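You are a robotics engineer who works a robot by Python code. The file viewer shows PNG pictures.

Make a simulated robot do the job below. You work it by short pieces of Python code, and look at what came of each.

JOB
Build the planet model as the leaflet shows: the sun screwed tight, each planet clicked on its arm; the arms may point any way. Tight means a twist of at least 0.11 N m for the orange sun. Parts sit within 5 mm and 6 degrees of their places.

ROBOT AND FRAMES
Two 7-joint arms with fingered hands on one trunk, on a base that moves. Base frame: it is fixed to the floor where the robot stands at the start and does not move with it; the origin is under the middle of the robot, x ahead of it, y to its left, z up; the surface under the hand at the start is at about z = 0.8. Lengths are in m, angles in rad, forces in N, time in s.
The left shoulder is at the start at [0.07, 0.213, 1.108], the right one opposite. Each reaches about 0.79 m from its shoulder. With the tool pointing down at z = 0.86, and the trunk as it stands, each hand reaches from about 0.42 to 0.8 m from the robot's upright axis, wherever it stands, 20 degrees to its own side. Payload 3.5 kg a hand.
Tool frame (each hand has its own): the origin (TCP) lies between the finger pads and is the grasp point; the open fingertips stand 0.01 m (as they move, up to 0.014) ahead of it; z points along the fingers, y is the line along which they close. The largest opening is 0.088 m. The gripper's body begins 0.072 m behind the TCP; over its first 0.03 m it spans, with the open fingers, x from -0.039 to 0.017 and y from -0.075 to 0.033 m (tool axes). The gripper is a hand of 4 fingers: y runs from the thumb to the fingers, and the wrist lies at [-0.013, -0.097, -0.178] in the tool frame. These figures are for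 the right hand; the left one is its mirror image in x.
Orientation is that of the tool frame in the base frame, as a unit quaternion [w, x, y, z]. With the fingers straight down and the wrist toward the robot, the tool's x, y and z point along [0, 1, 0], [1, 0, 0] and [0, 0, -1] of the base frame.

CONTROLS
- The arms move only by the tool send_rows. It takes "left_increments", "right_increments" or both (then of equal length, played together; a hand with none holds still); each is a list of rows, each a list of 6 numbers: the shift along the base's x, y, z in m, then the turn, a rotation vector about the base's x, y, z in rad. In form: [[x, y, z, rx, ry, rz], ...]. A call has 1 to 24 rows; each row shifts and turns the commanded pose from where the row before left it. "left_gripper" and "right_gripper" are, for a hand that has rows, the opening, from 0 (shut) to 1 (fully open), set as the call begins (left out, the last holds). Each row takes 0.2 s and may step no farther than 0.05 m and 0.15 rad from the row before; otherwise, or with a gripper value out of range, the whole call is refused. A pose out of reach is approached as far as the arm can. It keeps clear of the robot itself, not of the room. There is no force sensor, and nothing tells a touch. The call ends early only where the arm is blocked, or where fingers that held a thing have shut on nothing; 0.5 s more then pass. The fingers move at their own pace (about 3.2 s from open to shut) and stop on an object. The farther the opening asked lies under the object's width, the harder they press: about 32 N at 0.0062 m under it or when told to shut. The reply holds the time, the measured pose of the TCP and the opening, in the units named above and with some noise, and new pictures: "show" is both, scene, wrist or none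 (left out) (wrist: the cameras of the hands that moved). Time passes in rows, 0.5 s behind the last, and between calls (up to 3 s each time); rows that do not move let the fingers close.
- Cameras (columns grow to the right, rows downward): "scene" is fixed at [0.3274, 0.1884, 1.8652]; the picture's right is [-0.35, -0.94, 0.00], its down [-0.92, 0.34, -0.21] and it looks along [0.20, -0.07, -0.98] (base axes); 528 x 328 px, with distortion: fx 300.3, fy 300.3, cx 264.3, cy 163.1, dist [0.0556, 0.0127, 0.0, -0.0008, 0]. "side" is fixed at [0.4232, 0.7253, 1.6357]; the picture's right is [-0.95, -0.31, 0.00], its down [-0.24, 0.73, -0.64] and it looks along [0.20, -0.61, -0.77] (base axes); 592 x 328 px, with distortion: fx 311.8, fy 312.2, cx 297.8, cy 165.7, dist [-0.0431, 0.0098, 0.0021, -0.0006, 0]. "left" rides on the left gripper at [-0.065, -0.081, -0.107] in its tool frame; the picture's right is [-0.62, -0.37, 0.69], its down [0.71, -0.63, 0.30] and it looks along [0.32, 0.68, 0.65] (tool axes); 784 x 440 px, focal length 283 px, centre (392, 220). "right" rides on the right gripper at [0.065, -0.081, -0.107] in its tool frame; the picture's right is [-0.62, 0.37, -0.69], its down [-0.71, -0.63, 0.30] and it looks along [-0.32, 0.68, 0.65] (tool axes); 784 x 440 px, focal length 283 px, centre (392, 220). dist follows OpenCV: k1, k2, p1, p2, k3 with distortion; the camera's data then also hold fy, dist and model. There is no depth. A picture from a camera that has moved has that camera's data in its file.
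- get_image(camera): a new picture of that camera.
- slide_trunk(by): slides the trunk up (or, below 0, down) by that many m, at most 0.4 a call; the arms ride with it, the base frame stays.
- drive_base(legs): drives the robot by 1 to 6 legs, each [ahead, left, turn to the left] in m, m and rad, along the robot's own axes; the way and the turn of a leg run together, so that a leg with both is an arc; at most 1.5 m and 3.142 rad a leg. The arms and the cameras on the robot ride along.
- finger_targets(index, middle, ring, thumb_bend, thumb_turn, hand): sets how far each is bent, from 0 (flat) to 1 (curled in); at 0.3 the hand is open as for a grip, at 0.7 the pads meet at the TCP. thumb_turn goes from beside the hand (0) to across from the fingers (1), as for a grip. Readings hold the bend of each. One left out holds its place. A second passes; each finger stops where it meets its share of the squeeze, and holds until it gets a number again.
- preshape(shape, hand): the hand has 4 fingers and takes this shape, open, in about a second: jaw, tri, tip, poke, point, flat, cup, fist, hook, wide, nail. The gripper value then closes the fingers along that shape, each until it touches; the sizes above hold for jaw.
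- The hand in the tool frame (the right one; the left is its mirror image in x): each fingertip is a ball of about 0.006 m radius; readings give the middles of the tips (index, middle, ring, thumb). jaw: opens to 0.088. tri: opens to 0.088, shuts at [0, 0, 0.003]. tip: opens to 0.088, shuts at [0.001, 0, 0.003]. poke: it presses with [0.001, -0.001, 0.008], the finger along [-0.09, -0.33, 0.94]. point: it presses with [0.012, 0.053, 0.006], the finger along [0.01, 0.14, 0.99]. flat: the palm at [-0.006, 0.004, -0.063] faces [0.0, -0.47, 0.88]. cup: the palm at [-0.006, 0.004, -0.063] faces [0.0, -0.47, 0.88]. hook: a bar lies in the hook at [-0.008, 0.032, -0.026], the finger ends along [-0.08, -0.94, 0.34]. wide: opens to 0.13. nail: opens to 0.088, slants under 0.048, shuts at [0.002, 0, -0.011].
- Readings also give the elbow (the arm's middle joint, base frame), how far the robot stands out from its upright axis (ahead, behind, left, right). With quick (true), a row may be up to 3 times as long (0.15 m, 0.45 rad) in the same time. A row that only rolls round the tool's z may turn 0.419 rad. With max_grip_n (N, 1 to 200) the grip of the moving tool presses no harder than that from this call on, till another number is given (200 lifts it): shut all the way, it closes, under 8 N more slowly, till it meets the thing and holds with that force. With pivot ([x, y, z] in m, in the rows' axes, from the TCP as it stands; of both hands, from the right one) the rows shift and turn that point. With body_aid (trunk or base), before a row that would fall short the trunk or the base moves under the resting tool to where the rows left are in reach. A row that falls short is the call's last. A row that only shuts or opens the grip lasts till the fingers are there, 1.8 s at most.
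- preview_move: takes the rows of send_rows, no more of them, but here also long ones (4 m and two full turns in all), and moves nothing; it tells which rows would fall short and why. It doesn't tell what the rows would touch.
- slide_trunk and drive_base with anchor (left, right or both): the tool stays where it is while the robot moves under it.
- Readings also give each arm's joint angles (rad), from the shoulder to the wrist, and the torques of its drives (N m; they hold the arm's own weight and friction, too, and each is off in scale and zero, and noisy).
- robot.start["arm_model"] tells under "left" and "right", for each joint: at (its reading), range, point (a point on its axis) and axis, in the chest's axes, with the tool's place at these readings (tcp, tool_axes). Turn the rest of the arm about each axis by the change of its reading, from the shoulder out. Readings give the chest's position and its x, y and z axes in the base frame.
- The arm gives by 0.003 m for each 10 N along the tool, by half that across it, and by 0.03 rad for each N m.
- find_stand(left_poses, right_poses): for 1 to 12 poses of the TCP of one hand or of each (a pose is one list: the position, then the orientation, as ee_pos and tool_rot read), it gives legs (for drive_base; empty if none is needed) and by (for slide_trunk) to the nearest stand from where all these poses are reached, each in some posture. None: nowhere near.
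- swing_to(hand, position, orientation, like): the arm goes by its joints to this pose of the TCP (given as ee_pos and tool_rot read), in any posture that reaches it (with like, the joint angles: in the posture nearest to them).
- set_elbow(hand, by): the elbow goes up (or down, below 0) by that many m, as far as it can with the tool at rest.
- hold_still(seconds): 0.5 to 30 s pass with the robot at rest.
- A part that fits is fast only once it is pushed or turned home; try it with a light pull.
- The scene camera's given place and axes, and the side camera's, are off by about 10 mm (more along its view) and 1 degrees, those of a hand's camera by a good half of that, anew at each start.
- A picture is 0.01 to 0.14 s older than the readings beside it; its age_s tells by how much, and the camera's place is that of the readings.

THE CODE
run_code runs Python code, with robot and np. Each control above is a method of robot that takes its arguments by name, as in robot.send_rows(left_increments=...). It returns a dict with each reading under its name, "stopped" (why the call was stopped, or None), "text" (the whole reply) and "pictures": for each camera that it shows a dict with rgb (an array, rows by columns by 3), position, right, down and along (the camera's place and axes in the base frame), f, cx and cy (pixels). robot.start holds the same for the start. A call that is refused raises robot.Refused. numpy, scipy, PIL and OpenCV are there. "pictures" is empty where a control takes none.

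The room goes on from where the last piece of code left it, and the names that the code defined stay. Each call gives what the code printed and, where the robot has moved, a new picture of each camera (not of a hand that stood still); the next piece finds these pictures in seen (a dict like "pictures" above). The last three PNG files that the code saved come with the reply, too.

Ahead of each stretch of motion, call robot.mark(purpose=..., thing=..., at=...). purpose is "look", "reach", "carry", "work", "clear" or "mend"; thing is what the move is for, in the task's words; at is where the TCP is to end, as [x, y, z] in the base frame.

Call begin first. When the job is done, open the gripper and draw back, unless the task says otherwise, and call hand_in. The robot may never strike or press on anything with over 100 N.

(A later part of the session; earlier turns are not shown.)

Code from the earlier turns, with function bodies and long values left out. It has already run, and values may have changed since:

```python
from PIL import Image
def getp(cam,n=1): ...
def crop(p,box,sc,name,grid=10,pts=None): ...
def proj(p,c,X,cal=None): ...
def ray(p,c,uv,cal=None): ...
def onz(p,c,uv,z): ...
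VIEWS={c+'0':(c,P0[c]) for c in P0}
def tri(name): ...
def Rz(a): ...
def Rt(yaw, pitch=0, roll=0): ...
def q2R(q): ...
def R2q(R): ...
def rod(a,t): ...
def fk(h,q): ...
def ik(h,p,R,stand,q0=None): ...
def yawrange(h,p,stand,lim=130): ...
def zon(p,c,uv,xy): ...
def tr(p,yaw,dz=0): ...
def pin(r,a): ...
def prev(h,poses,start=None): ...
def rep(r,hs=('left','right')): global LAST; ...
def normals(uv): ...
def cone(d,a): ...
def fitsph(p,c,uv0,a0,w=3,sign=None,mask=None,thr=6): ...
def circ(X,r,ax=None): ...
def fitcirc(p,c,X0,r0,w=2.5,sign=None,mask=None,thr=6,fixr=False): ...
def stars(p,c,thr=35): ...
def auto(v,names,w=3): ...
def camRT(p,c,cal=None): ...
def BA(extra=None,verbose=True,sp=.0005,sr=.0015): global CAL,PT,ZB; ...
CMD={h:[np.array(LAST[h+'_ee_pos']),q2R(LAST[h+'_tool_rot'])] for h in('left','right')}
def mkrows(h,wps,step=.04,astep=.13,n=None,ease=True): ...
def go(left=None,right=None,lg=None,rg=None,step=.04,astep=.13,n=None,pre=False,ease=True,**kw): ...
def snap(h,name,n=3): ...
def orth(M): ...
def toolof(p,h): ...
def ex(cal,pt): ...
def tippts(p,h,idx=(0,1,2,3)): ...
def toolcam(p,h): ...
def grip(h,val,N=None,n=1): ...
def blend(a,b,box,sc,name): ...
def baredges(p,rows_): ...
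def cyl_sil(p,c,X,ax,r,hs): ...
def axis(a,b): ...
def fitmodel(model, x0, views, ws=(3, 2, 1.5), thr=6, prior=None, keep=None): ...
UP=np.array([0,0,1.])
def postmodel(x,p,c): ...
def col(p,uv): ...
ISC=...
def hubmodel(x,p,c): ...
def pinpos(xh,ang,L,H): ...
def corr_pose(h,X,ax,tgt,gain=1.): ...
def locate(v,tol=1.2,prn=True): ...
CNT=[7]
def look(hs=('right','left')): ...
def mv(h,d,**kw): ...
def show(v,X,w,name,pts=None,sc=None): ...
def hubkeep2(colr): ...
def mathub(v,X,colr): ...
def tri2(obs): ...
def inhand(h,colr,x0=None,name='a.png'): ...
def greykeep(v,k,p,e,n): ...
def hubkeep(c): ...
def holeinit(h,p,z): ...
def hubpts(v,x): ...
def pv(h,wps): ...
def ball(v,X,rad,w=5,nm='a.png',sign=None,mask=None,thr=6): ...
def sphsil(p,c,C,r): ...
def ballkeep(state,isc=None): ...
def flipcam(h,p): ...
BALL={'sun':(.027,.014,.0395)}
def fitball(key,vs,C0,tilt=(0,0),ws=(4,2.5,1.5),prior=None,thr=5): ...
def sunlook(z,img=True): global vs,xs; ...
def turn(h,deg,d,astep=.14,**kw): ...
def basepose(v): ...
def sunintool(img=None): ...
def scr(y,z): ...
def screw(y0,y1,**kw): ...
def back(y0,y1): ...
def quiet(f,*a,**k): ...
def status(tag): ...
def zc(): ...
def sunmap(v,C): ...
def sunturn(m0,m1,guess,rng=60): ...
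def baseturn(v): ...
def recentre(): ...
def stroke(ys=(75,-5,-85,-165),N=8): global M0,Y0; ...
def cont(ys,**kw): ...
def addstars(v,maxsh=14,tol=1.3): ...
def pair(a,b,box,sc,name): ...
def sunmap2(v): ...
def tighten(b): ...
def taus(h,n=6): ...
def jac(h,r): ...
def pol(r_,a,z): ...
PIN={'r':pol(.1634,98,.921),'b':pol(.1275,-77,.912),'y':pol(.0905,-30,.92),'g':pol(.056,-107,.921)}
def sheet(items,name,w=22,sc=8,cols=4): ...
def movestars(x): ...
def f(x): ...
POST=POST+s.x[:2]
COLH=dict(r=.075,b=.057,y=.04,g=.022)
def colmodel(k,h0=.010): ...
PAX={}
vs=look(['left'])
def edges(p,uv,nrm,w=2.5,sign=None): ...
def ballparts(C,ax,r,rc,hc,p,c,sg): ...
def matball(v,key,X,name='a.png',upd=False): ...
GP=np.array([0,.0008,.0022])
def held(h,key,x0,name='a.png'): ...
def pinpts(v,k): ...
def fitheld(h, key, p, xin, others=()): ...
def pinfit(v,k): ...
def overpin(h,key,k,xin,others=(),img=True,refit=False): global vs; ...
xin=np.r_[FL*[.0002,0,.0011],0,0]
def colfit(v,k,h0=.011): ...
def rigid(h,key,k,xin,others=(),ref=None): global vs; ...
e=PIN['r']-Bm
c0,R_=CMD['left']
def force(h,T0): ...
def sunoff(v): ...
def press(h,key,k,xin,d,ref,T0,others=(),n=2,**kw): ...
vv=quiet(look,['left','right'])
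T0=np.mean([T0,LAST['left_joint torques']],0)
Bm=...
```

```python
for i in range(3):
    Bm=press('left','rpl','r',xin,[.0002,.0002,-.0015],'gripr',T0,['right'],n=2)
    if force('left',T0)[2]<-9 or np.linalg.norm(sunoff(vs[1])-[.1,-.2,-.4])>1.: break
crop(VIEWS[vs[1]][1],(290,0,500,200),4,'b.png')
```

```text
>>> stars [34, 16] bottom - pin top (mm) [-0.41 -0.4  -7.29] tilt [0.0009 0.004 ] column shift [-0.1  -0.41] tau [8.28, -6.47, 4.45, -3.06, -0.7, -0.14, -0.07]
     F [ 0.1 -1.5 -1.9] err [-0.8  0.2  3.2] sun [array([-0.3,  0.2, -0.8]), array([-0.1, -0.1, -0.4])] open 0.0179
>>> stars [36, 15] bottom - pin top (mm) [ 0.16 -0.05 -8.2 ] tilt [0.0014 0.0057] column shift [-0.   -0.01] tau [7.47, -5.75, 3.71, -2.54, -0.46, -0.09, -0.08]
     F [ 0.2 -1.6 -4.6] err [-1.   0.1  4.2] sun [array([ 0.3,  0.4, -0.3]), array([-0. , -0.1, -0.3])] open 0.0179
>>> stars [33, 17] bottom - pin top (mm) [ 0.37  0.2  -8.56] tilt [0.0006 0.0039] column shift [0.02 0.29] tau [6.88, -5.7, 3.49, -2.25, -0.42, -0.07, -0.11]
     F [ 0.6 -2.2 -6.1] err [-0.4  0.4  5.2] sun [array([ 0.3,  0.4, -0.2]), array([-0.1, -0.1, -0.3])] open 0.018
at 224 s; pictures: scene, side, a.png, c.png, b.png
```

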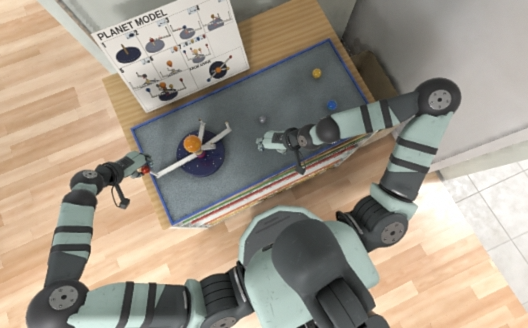

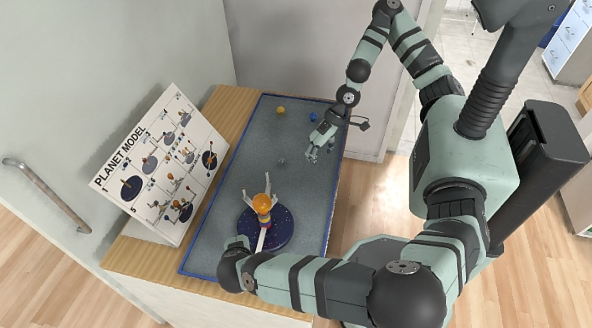

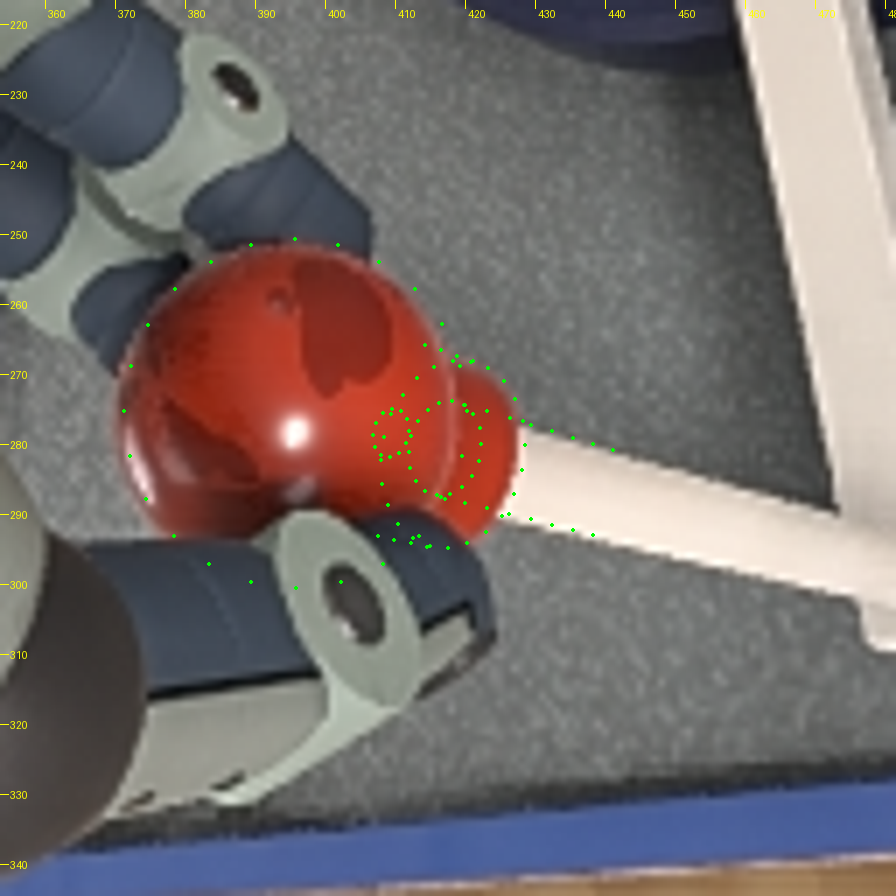

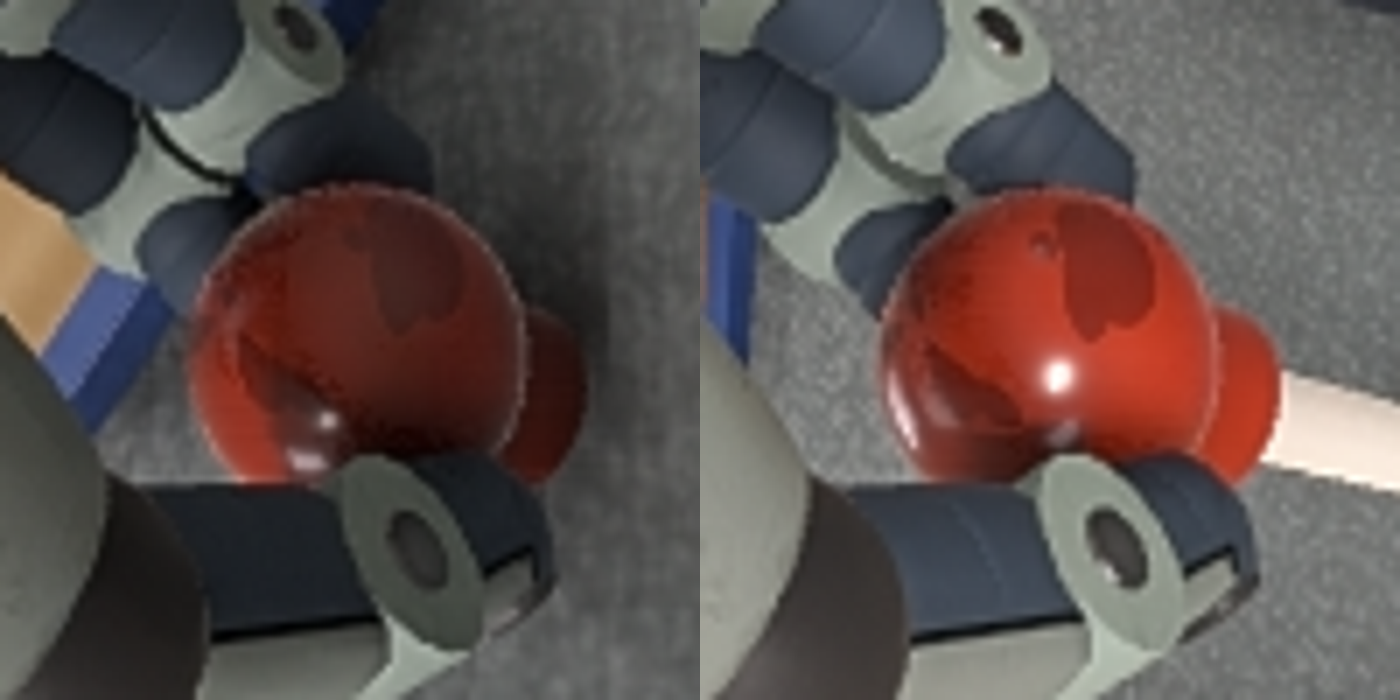

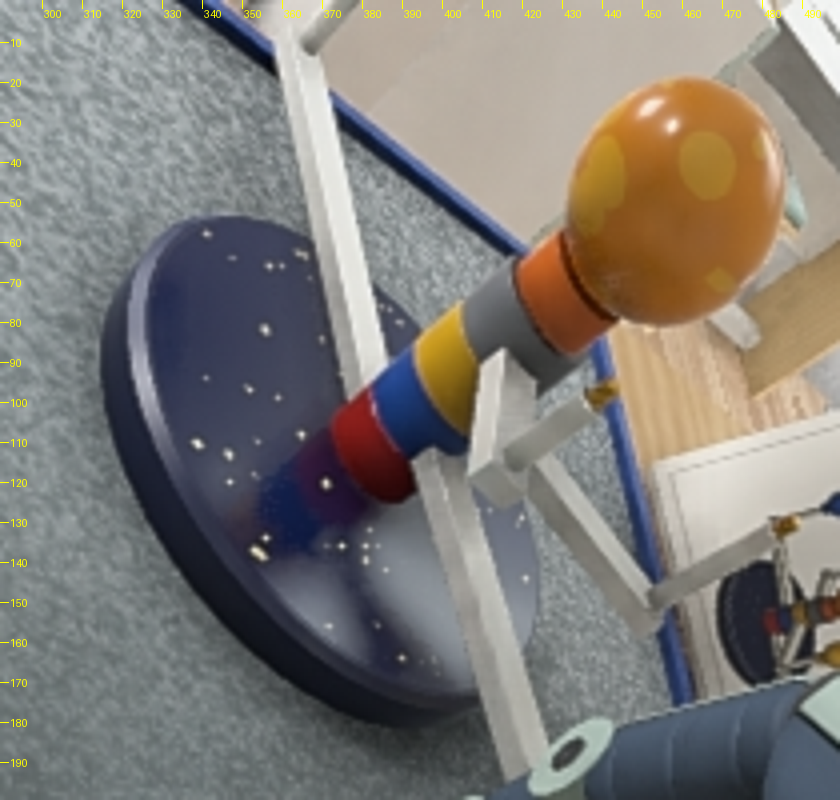

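```python
vfree='L%d'%(CNT[0]-5)
def barrise(v,vref,k,w=16):
    # shift of the arm's far end against the base, from patch matching, as a height
    X=PIN[k]-(.007+COLH[k]+.003)*PAX[k]; c,p=VIEWS[v]; c0_,p0=VIEWS[vref]; g=np.arange(-w,w+1)*.0006
    t=camRT(p0,c0_)[1]; hdir=np.cross(X-t,UP); hdir/=np.linalg.norm(hdir); fw=np.cross(UP,hdir)
    G=(X+g[:,None,None]*hdir+g[None,:,None]*fw).reshape(-1,3); A=col(p0,proj(p0,c0_,G)).mean(1)
    def sc(x): return -np.corrcoef(A,col(p,proj(p,c,G+x[0]*UP+x[1]*hdir)).mean(1))[0,1]
    from scipy.optimize import minimize
    b=min(([a,b] for a in np.arange(-.008,.012,.001) for b in np.arange(-.004,.0041,.001)),key=sc)
    s=minimize(lambda x:sc(x/1000),np.array(b)*1000+.01,method='Powell'); return np.round(s.x,2),round(-s.fun,3)
def ballrise(v,ref,h,key,xin):
    c,p=VIEWS[v]; p0=VIEWS[ref][1]; flipcam(h,p); q=VIEWS['tq'][1]; u=proj(q,h,xin[:3]); du=proj(q,h,xin[:3]+.001*UP)-u
    rr=BALL[key][0]*283/np.linalg.norm(xin[:3]-camRT(q,h)[1]); yy,xx=np.mgrid[-40:41,-40:41]; m=np.hypot(xx,yy)<rr+2; m&=yy<rr*.4
    U=u+np.c_[xx[m],yy[m]]; A=col(p0,U).ravel()
    from scipy.optimize import minimize
    s=minimize(lambda x:-np.corrcoef(A,col(p,U+x).ravel())[0,1],[.01,.01],method='Powell'); return round(s.x@du/(du@du),2),np.round(s.x,1)
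for i in range(CNT[0]-5,CNT[0]+1): print(i,barrise('L%d'%i,vfree,'r'),ballrise('L%d'%i,vfree,'left','rpl',xin))
Bm=press('left','rpl','r',xin,[0,0,-.0015],'gripr',T0,['right'],n=2); print(barrise(vs[0],vfree,'r'),ballrise(vs[0],vfree,'left','rpl',xin))
Bm=press('left','rpl','r',xin,[0,-.0008,.0095],'gripr',T0,['right'],n=4); print(barrise(vs[0],vfree,'r'),ballrise(vs[0],vfree,'left','rpl',xin))
crop(VIEWS[vs[1]][1],(290,0,500,200),4,'b.png')
```

```text
64 (array([ 0., -0.]), np.float64(1.0)) (np.float64(-0.0), array([0., 0.]))
65 (array([-0.3 ,  0.17]), np.float64(0.974)) (np.float64(0.19), array([-0.3,  0.1]))
66 (array([-0.66,  0.22]), np.float64(0.973)) (np.float64(0.39), array([-0.4, -0.4]))
67 (array([-1.41,  0.44]), np.float64(0.972)) (np.float64(0.38), array([-0.5,  0.1]))
68 (array([-1.17,  0.29]), np.float64(0.973)) (np.float64(0.81), array([-1.1,  0.1]))
69 (array([-2.04,  0.23]), np.float64(0.975)) (np.float64(0.86), array([-1.3,  0.5]))
>>> stars [33, 16] bottom - pin top (mm) [ 0.33  0.19 -9.33] tilt [-0.002   0.0037] column shift [0.02 0.46] tau [6.07, -5.46, 3.01, -1.91, -0.22, -0.16, -0.11]
     F [ 0.2 -2.3 -7.5] err [-2.2 -0.6  6. ] sun [array([ 0.2,  0.2, -0.2]), array([-0.1, -0. , -0.4])] open 0.0187
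(array([-1.94,  0.15]), np.float64(0.972)) (np.float64(0.97), array([-1.6,  1. ]))
>>> stars [33, 16] bottom - pin top (mm) [ 0.3  -1.07 -3.95] tilt [0.0046 0.0039] column shift [-0.09 -0.52] tau [10.37, -5.81, 4.26, -3.55, -0.58, -0.03, -0.12]
     F [-0.9  0.8  0.8] err [-1.5 -1.   2.4] sun [array([ 0.3,  0.3, -0.1]), array([-0. , -0.1, -0.3])] open 0.0159
(array([ 1.52, -0.02]), np.float64(0.975)) (np.float64(-0.67), array([ 0.9, -0. ]))
at 226 s; pictures: scene, left, side, a.png, c.png, b.png
```

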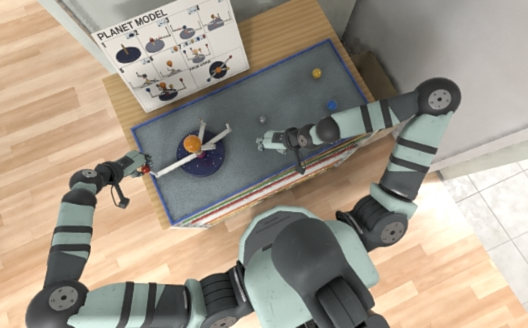

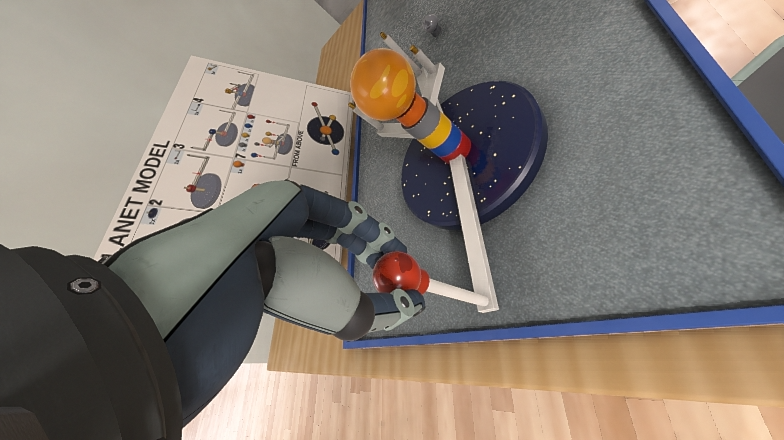

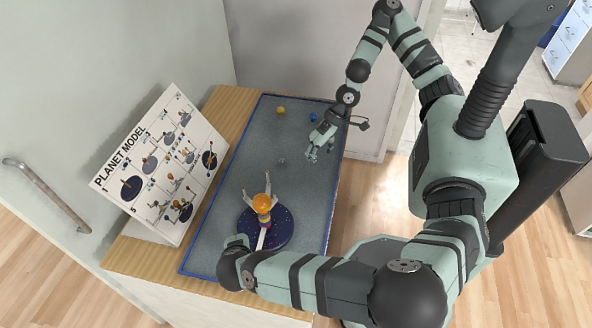

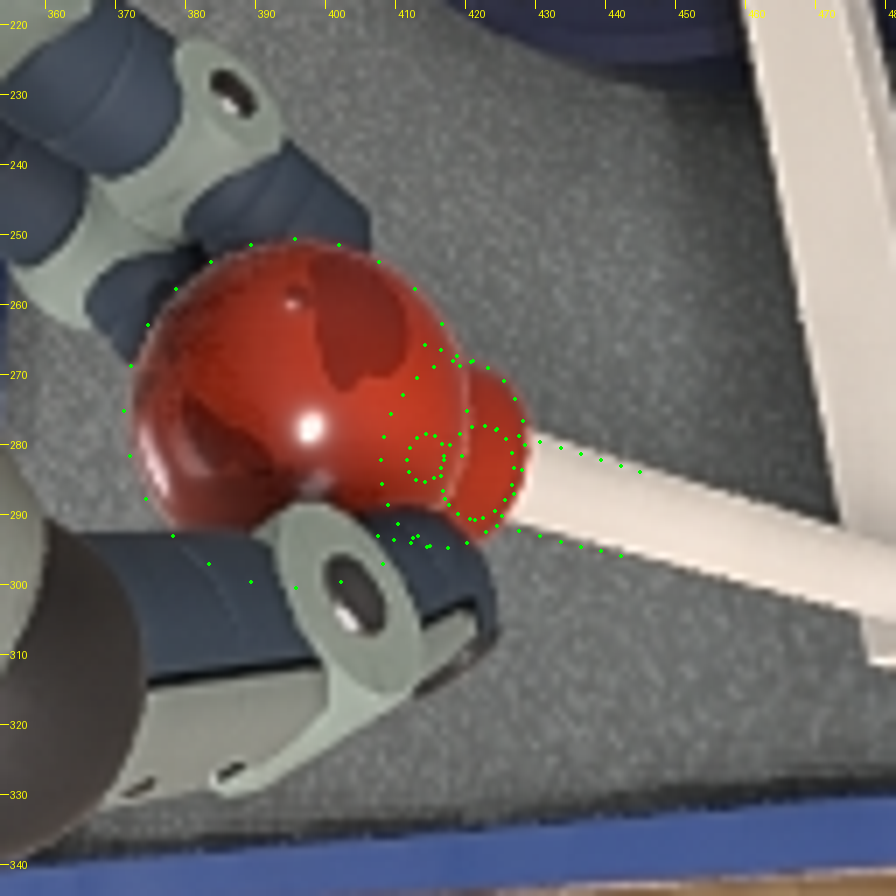

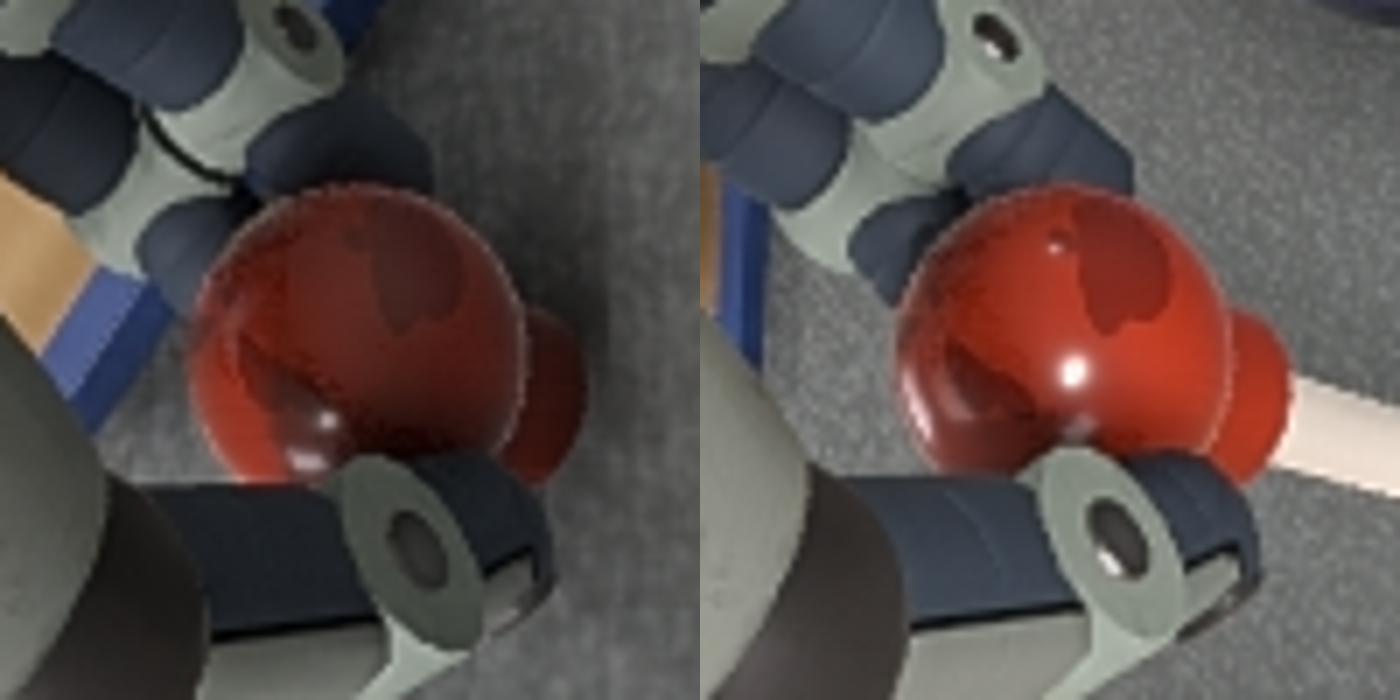

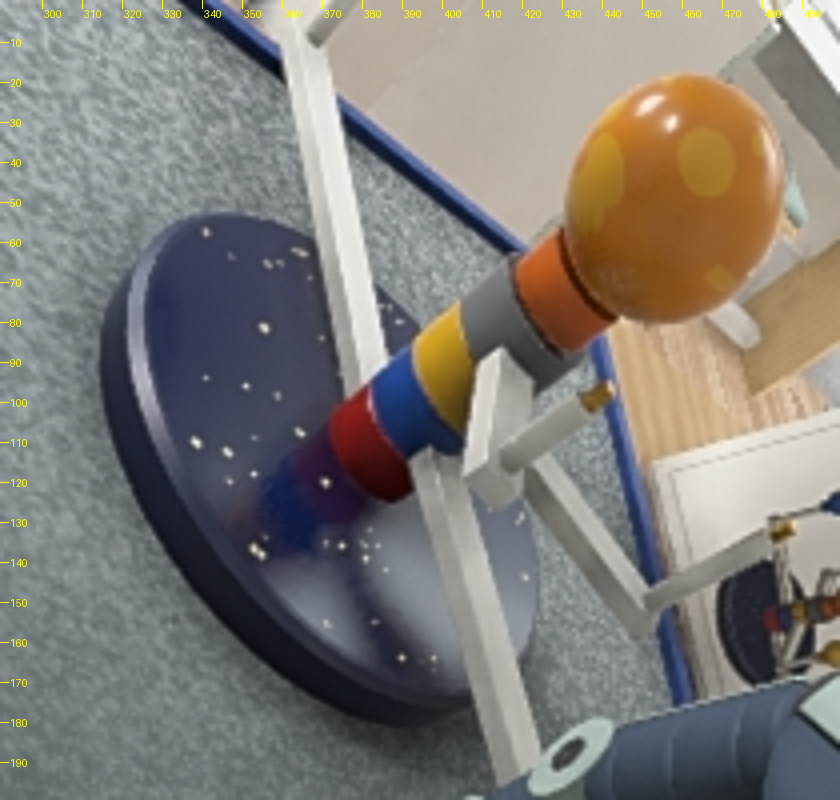

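```python
Bm=press('left','rpl','r',xin,[.0002,-.0014,.003],'gripr',T0,['right'],n=2); print(barrise(vs[0],vfree,'r'),ballrise(vs[0],vfree,'left','rpl',xin))
crop(VIEWS[vs[1]][1],(290,0,500,200),4,'b.png')
```

```text
>>> stars [33, 16] bottom - pin top (mm) [ 0.11 -2.25 -1.75] tilt [0.0046 0.0049] column shift [-0.1  -1.34] tau [10.44, -6.87, 4.8, -3.6, -0.75, -0.11, -0.06]
     F [-0.8  0.1  1.8] err [-1.5 -1.1  1.4] sun [array([ 0.3,  0.3, -0.2]), array([ 0. , -0.1, -0.2])] open 0.0158
(array([2.48, 0.21]), np.float64(0.973)) (np.float64(-0.6), array([ 0.9, -0.4]))
at 227 s; pictures: scene, side, a.png, c.png, b.png
```

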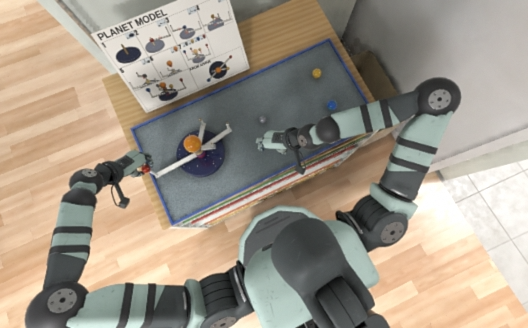

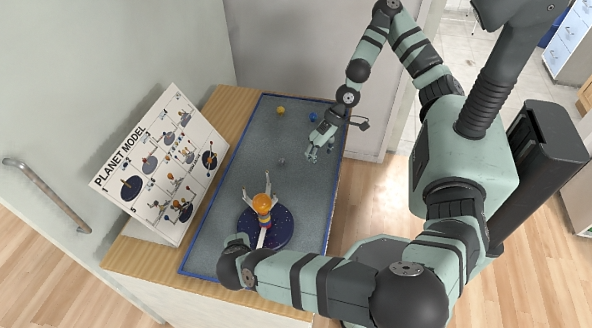

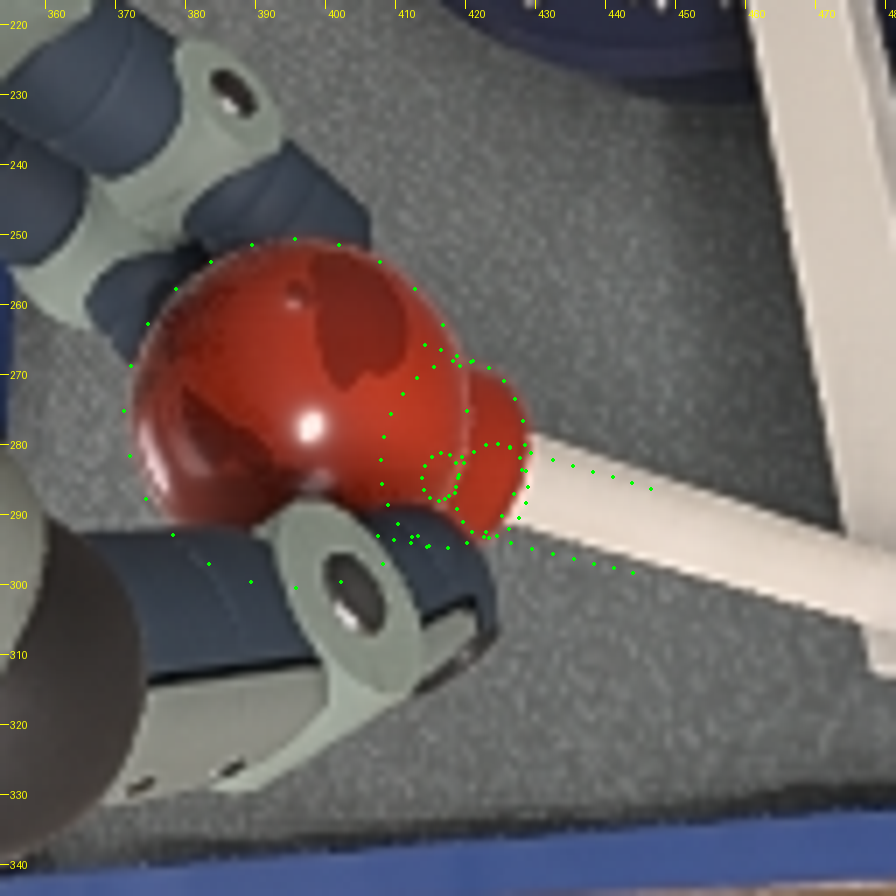

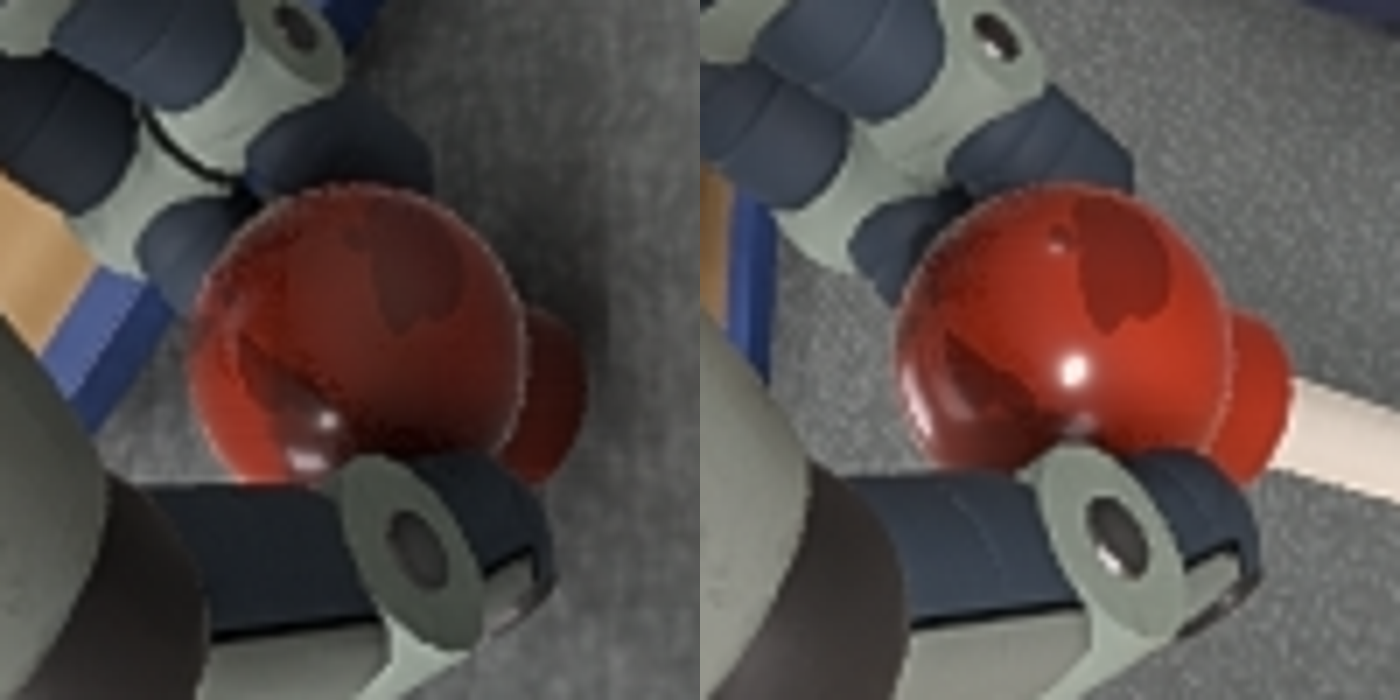

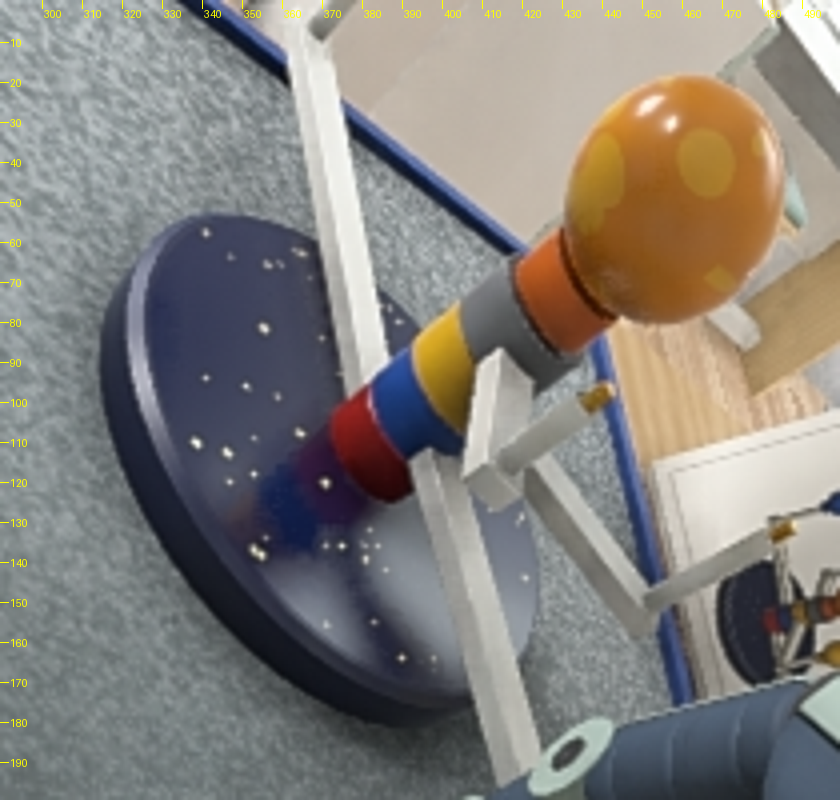

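```python
def barlift(v,k='r',rr=np.linspace(.11,.15,25),z0=.8251):
    c,p=VIEWS[v]; d=np.r_[PIN[k][:2]-POST,0]; L=np.linalg.norm(d); d/=L; n=np.cross(UP,d); n*=np.sign(n@(camRT(p,c)[1]-PIN[k]))
    def m(x,p,c):
        X=np.r_[POST,z0]+np.outer(rr,d)+np.outer(rr/L*x[0],UP); return [(X+.007*n,[-.6,-.6,-.6],X+.008*UP)]
    x,E=quiet(fitmodel,m,[0.],[v],ws=(4,2,1.5),thr=4); return x[0]*1000
hand={64:-2.32,65:-5.28,66:-6.29,67:-7.29,68:-8.2,69:-8.56,70:-9.33,71:-3.95,72:-1.75}
b0=barlift('R64')
for i in range(64,73):
    b=barlift('R%d'%i)-b0; br=ballrise('L%d'%i,vfree,'left','rpl',xin)[0]; print(i,round(b,2),br,'depth',round(hand[i]+br-b,2))
o=Image.new('RGB',(1400,1400))
for j,i in enumerate((66,70,71,72)): o.paste(Image.fromarray(VIEWS['L%d'%i][1]['rgb']).crop((365,280,505,315)).resize((1400,350),Image.BICUBIC),(0,350*j))
o.save('a.png')
```

```text
64 0.0 -0.0 depth -2.32
65 0.01 0.19 depth -5.1
66 -0.88 0.39 depth -5.02
67 -1.64 0.38 depth -5.27
68 -1.48 0.81 depth -5.91
69 -1.79 0.86 depth -5.91
70 -2.14 0.97 depth -6.22
71 1.53 -0.67 depth -6.15
72 3.61 -0.6 depth -5.96
at 227 s; pictures: a.png
```

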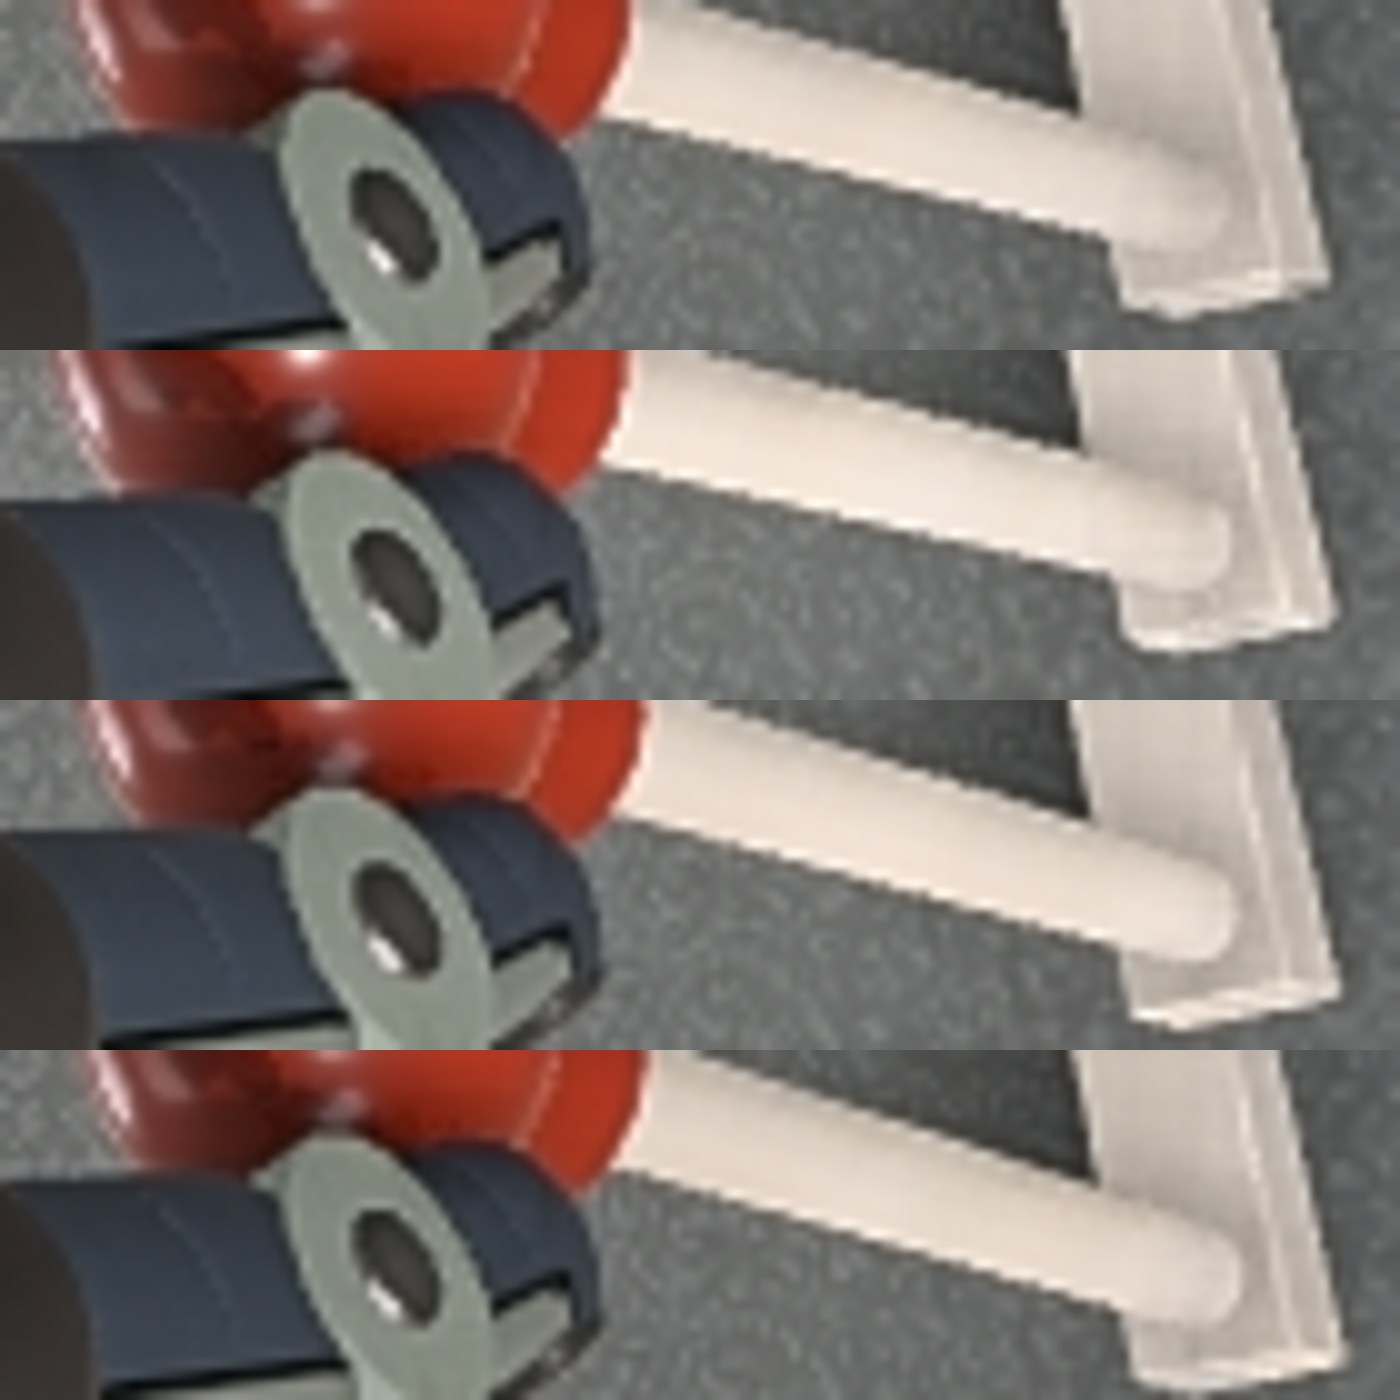

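```python
robot.mark(purpose='clear',thing='red planet',at=[0.625,0.49,0.995])
quiet(mv,'left',[-.0002,.0022,-.0045],n=2,ease=False)
quiet(grip,'left',.045/.088)
c0,R_=CMD['left']
quiet(go,left=[(c0+[0,0,.035],R_),([.625,.49,.995],R_)],step=.025)
GPL=PT['gpl'].copy(); GPL[2]=.8256
robot.mark(purpose='reach',thing='grey planet',at=[float(v) for v in GPL+[0,0,.002]])
r=go(right=[([.66,.075,.90],Rt(15)),(GPL+[0,0,.04],Rt(0))],rg=.042/.088,step=.03,astep=.12)
vs=look(['right','left'])
BALL['gpl']=(.0122,.0075,.0187); ISC['gpl']=None
d=matball(vs[0],'gpl',GPL)
crop(VIEWS[vs[1]][1],(330,0,570,330),4,'b.png',pts=pinpts(vs[1],'g')+pinpts(vs[1],'y')+pinpts(vs[1],'b'))
```

```text
rows 10
t 232.9 stopped None base [0.1617, 0.1412, 0.084] chest [0.1659, 0.1402, 1.1066]
right [0.6968, 0.0704, 0.8655] yaw -0.16 z [ 0.      0.0028 -1.    ] open 0.042 tri [0.51, 0.51, 0.95, 0.5, 1.0]
   tips [[0.0079, 0.0273, 0.003], [-0.0079, 0.0263, 0.0028], [-0.0204, -0.0061, -0.0459], [-0.0003, -0.028, 0.0018]]
   q [2.084, 0.346, 0.874, 1.927, 0.951, 0.363, 0.023] tau [13.15, -0.1, 4.33, -2.04, 0.01, 0.49, 0.09] elbow [0.5128, -0.1232, 1.2327]
   err right [ 0.2357 -0.8347 -0.1   ] [ 0.0028  0.     -0.0028]
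few stars
L73 stars 37 matched 33 shift [ 0.2684 -2.3327]
  corr [-0.0005  0.0029 -0.0007 -0.0005 -0.0001 -0.0002] med 0.12229790826533816
fit n 117 med 0.21 x [-0.0006  0.0003 -0.0402  0.0122  0.0075  0.0187] sd [0.     0.0001 0.     0.     0.     0.    ]
fit n 114 med 0.11 x [-0.0006  0.0002 -0.0402  0.0121  0.008   0.0179] sd [0.0001 0.0001 0.     0.     0.0002 0.0005]
in tool [-0.0006 -0.0002  0.0402] world [0.6969 0.0706 0.8256] tool z 0.8661402730290718 0.8655
at 233 s; pictures: scene, right, left, side, a.png, b.png
```

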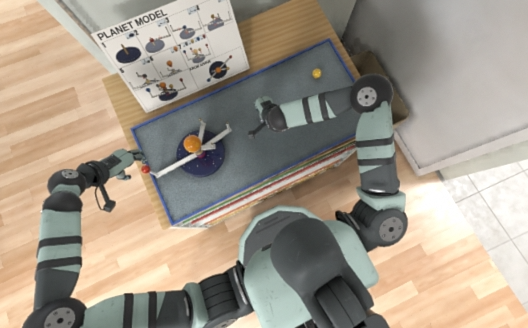

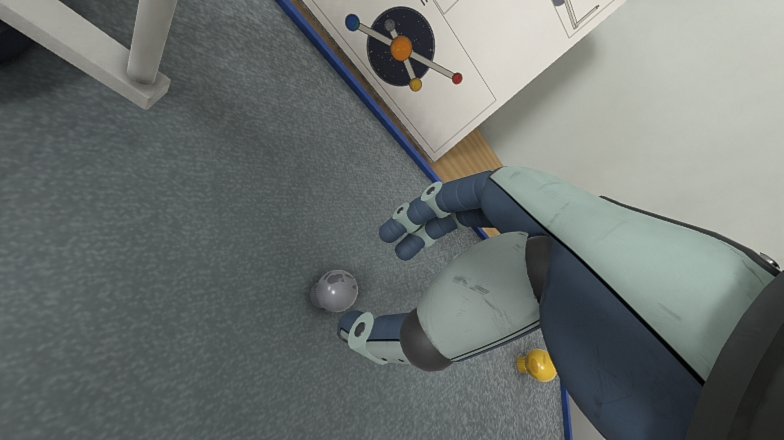

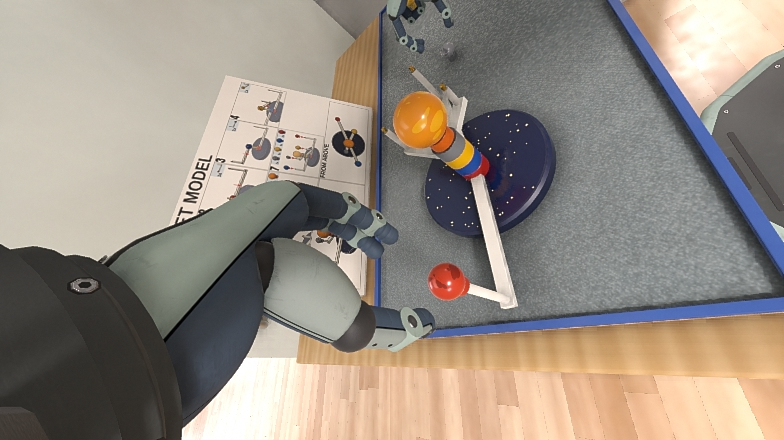

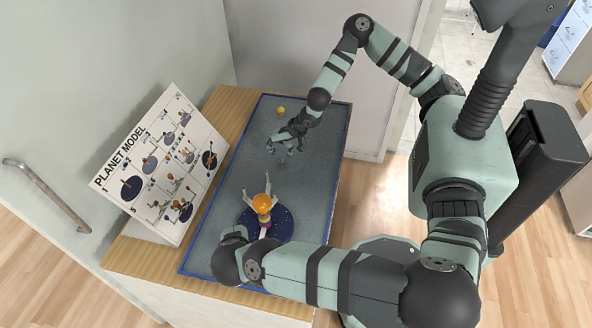

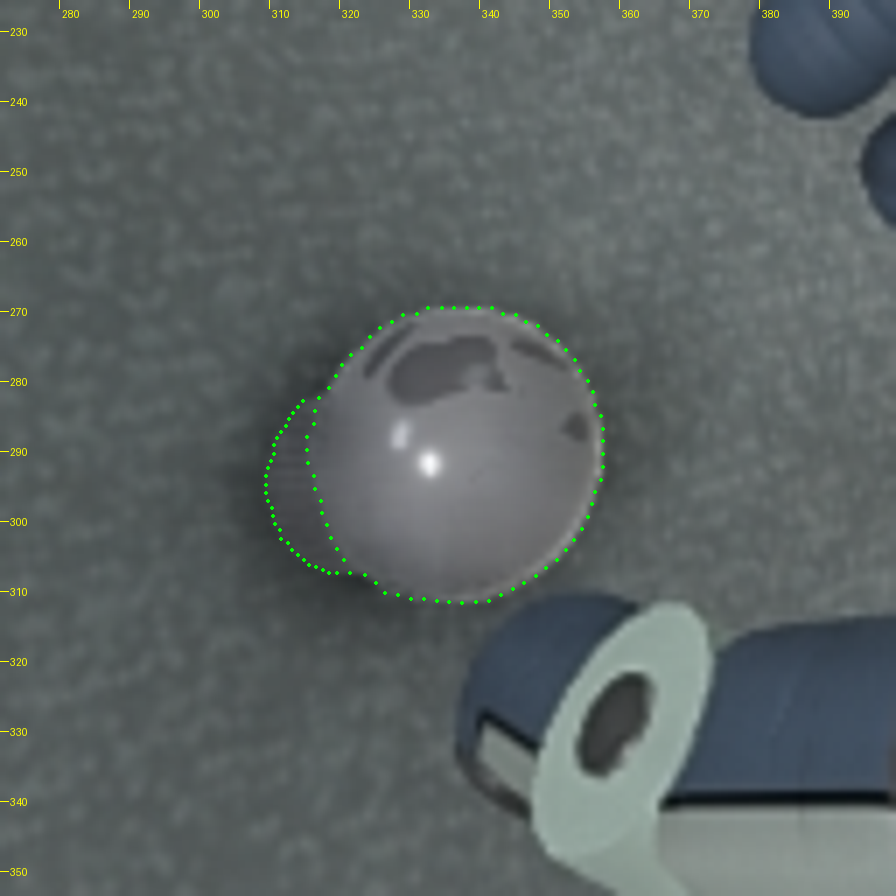

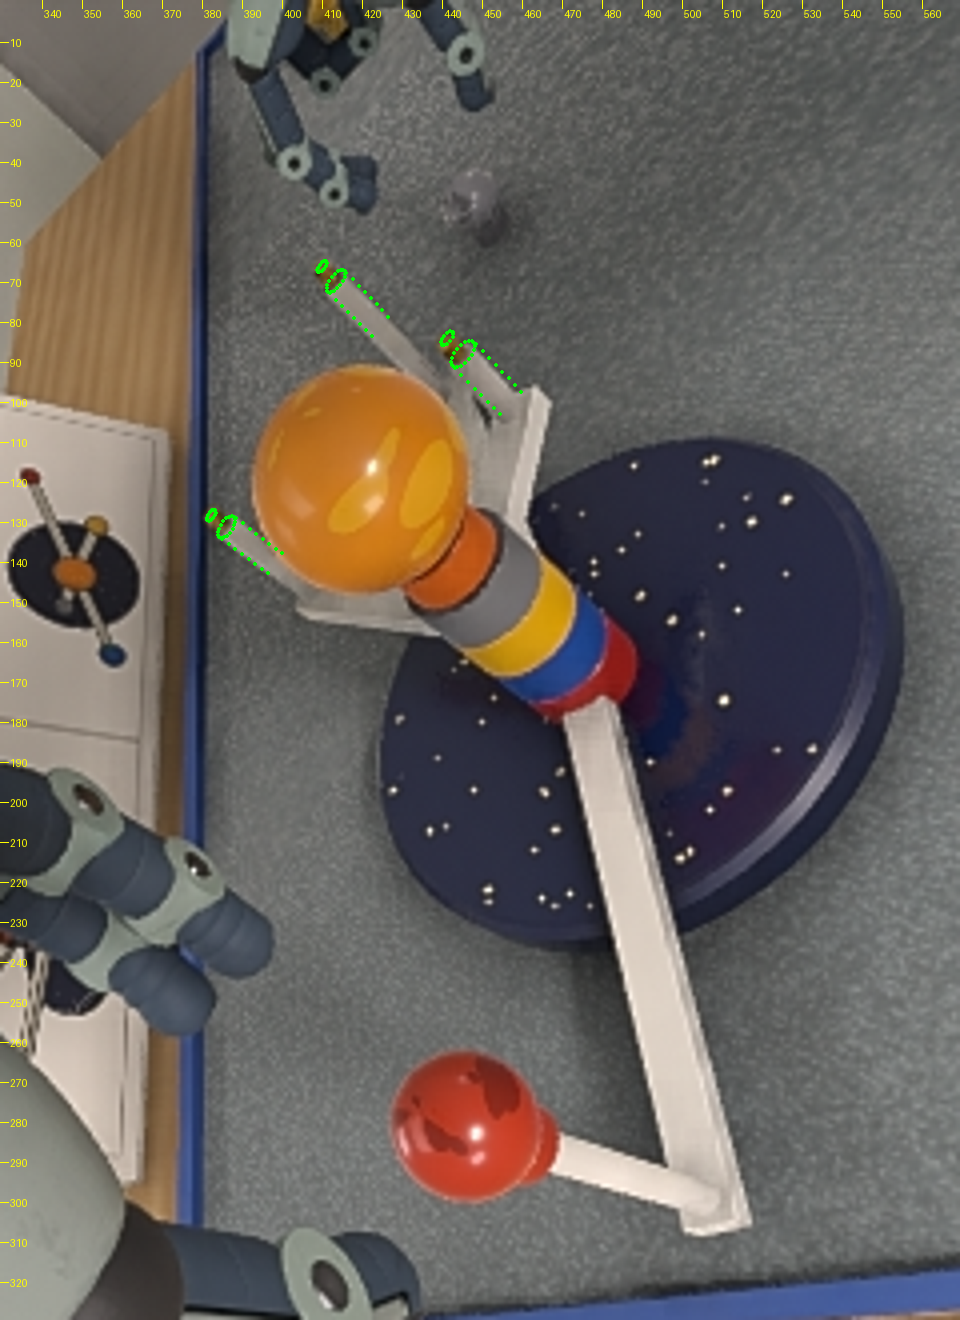

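```python
c0=CMD['right'][0].copy(); Rg=CMD['right'][1]; dd=d-Rg@GP
robot.mark(purpose='reach',thing='grey planet',at=list(map(float,c0+dd)))
go(right=[(c0+dd*[1,1,.4],Rg),(c0+dd,Rg)],step=.012)
snap('right','tmp'); d=matball('tmp','gpl',GPL,upd=True); print(BALL['gpl'], LAST['right_fingertips'])
```

```text
rows 6
t 234.4 stopped None base [0.1617, 0.1412, 0.084] chest [0.1659, 0.1401, 1.1064]
right [0.6959, 0.0698, 0.8281] yaw -0.08 z [ 0.      0.0028 -1.    ] open 0.042 tri [0.51, 0.51, 0.95, 0.5, 1.0]
   tips [[0.0079, 0.0273, 0.003], [-0.0079, 0.0263, 0.0028], [-0.0204, -0.0061, -0.0459], [-0.0003, -0.028, 0.0018]]
   q [1.988, 0.33, 0.848, 1.897, 0.911, 0.449, 0.007] tau [13.77, -0.18, 4.21, -1.83, -0.08, 0.45, 0.03] elbow [0.5226, -0.12, 1.2042]
   err right [ 0.2711 -0.8894  0.5204] [ 0.0028  0.     -0.0014]
fit n 131 med 0.28 x [-0.0005 -0.0009 -0.0027  0.0122  0.0075  0.0187] sd [0. 0. 0. 0. 0. 0.]
fit n 120 med 0.13 x [-0.0005 -0.0009 -0.0027  0.0121  0.0081  0.0175] sd [0.0001 0.0001 0.     0.     0.0001 0.0002]
in tool [-0.0005  0.0009  0.0026] world [0.6967 0.0694 0.8256] tool z 0.82839099568765 0.8281
(np.float64(0.012064518531144906), np.float64(0.008122665973201293), np.float64(0.017480103389531244)) [[0.0079, 0.0273, 0.003], [-0.0079, 0.0263, 0.0028], [-0.0204, -0.0061, -0.0459], [-0.0003, -0.028, 0.0018]]
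at 234 s; pictures: scene, right, side, a.png
```

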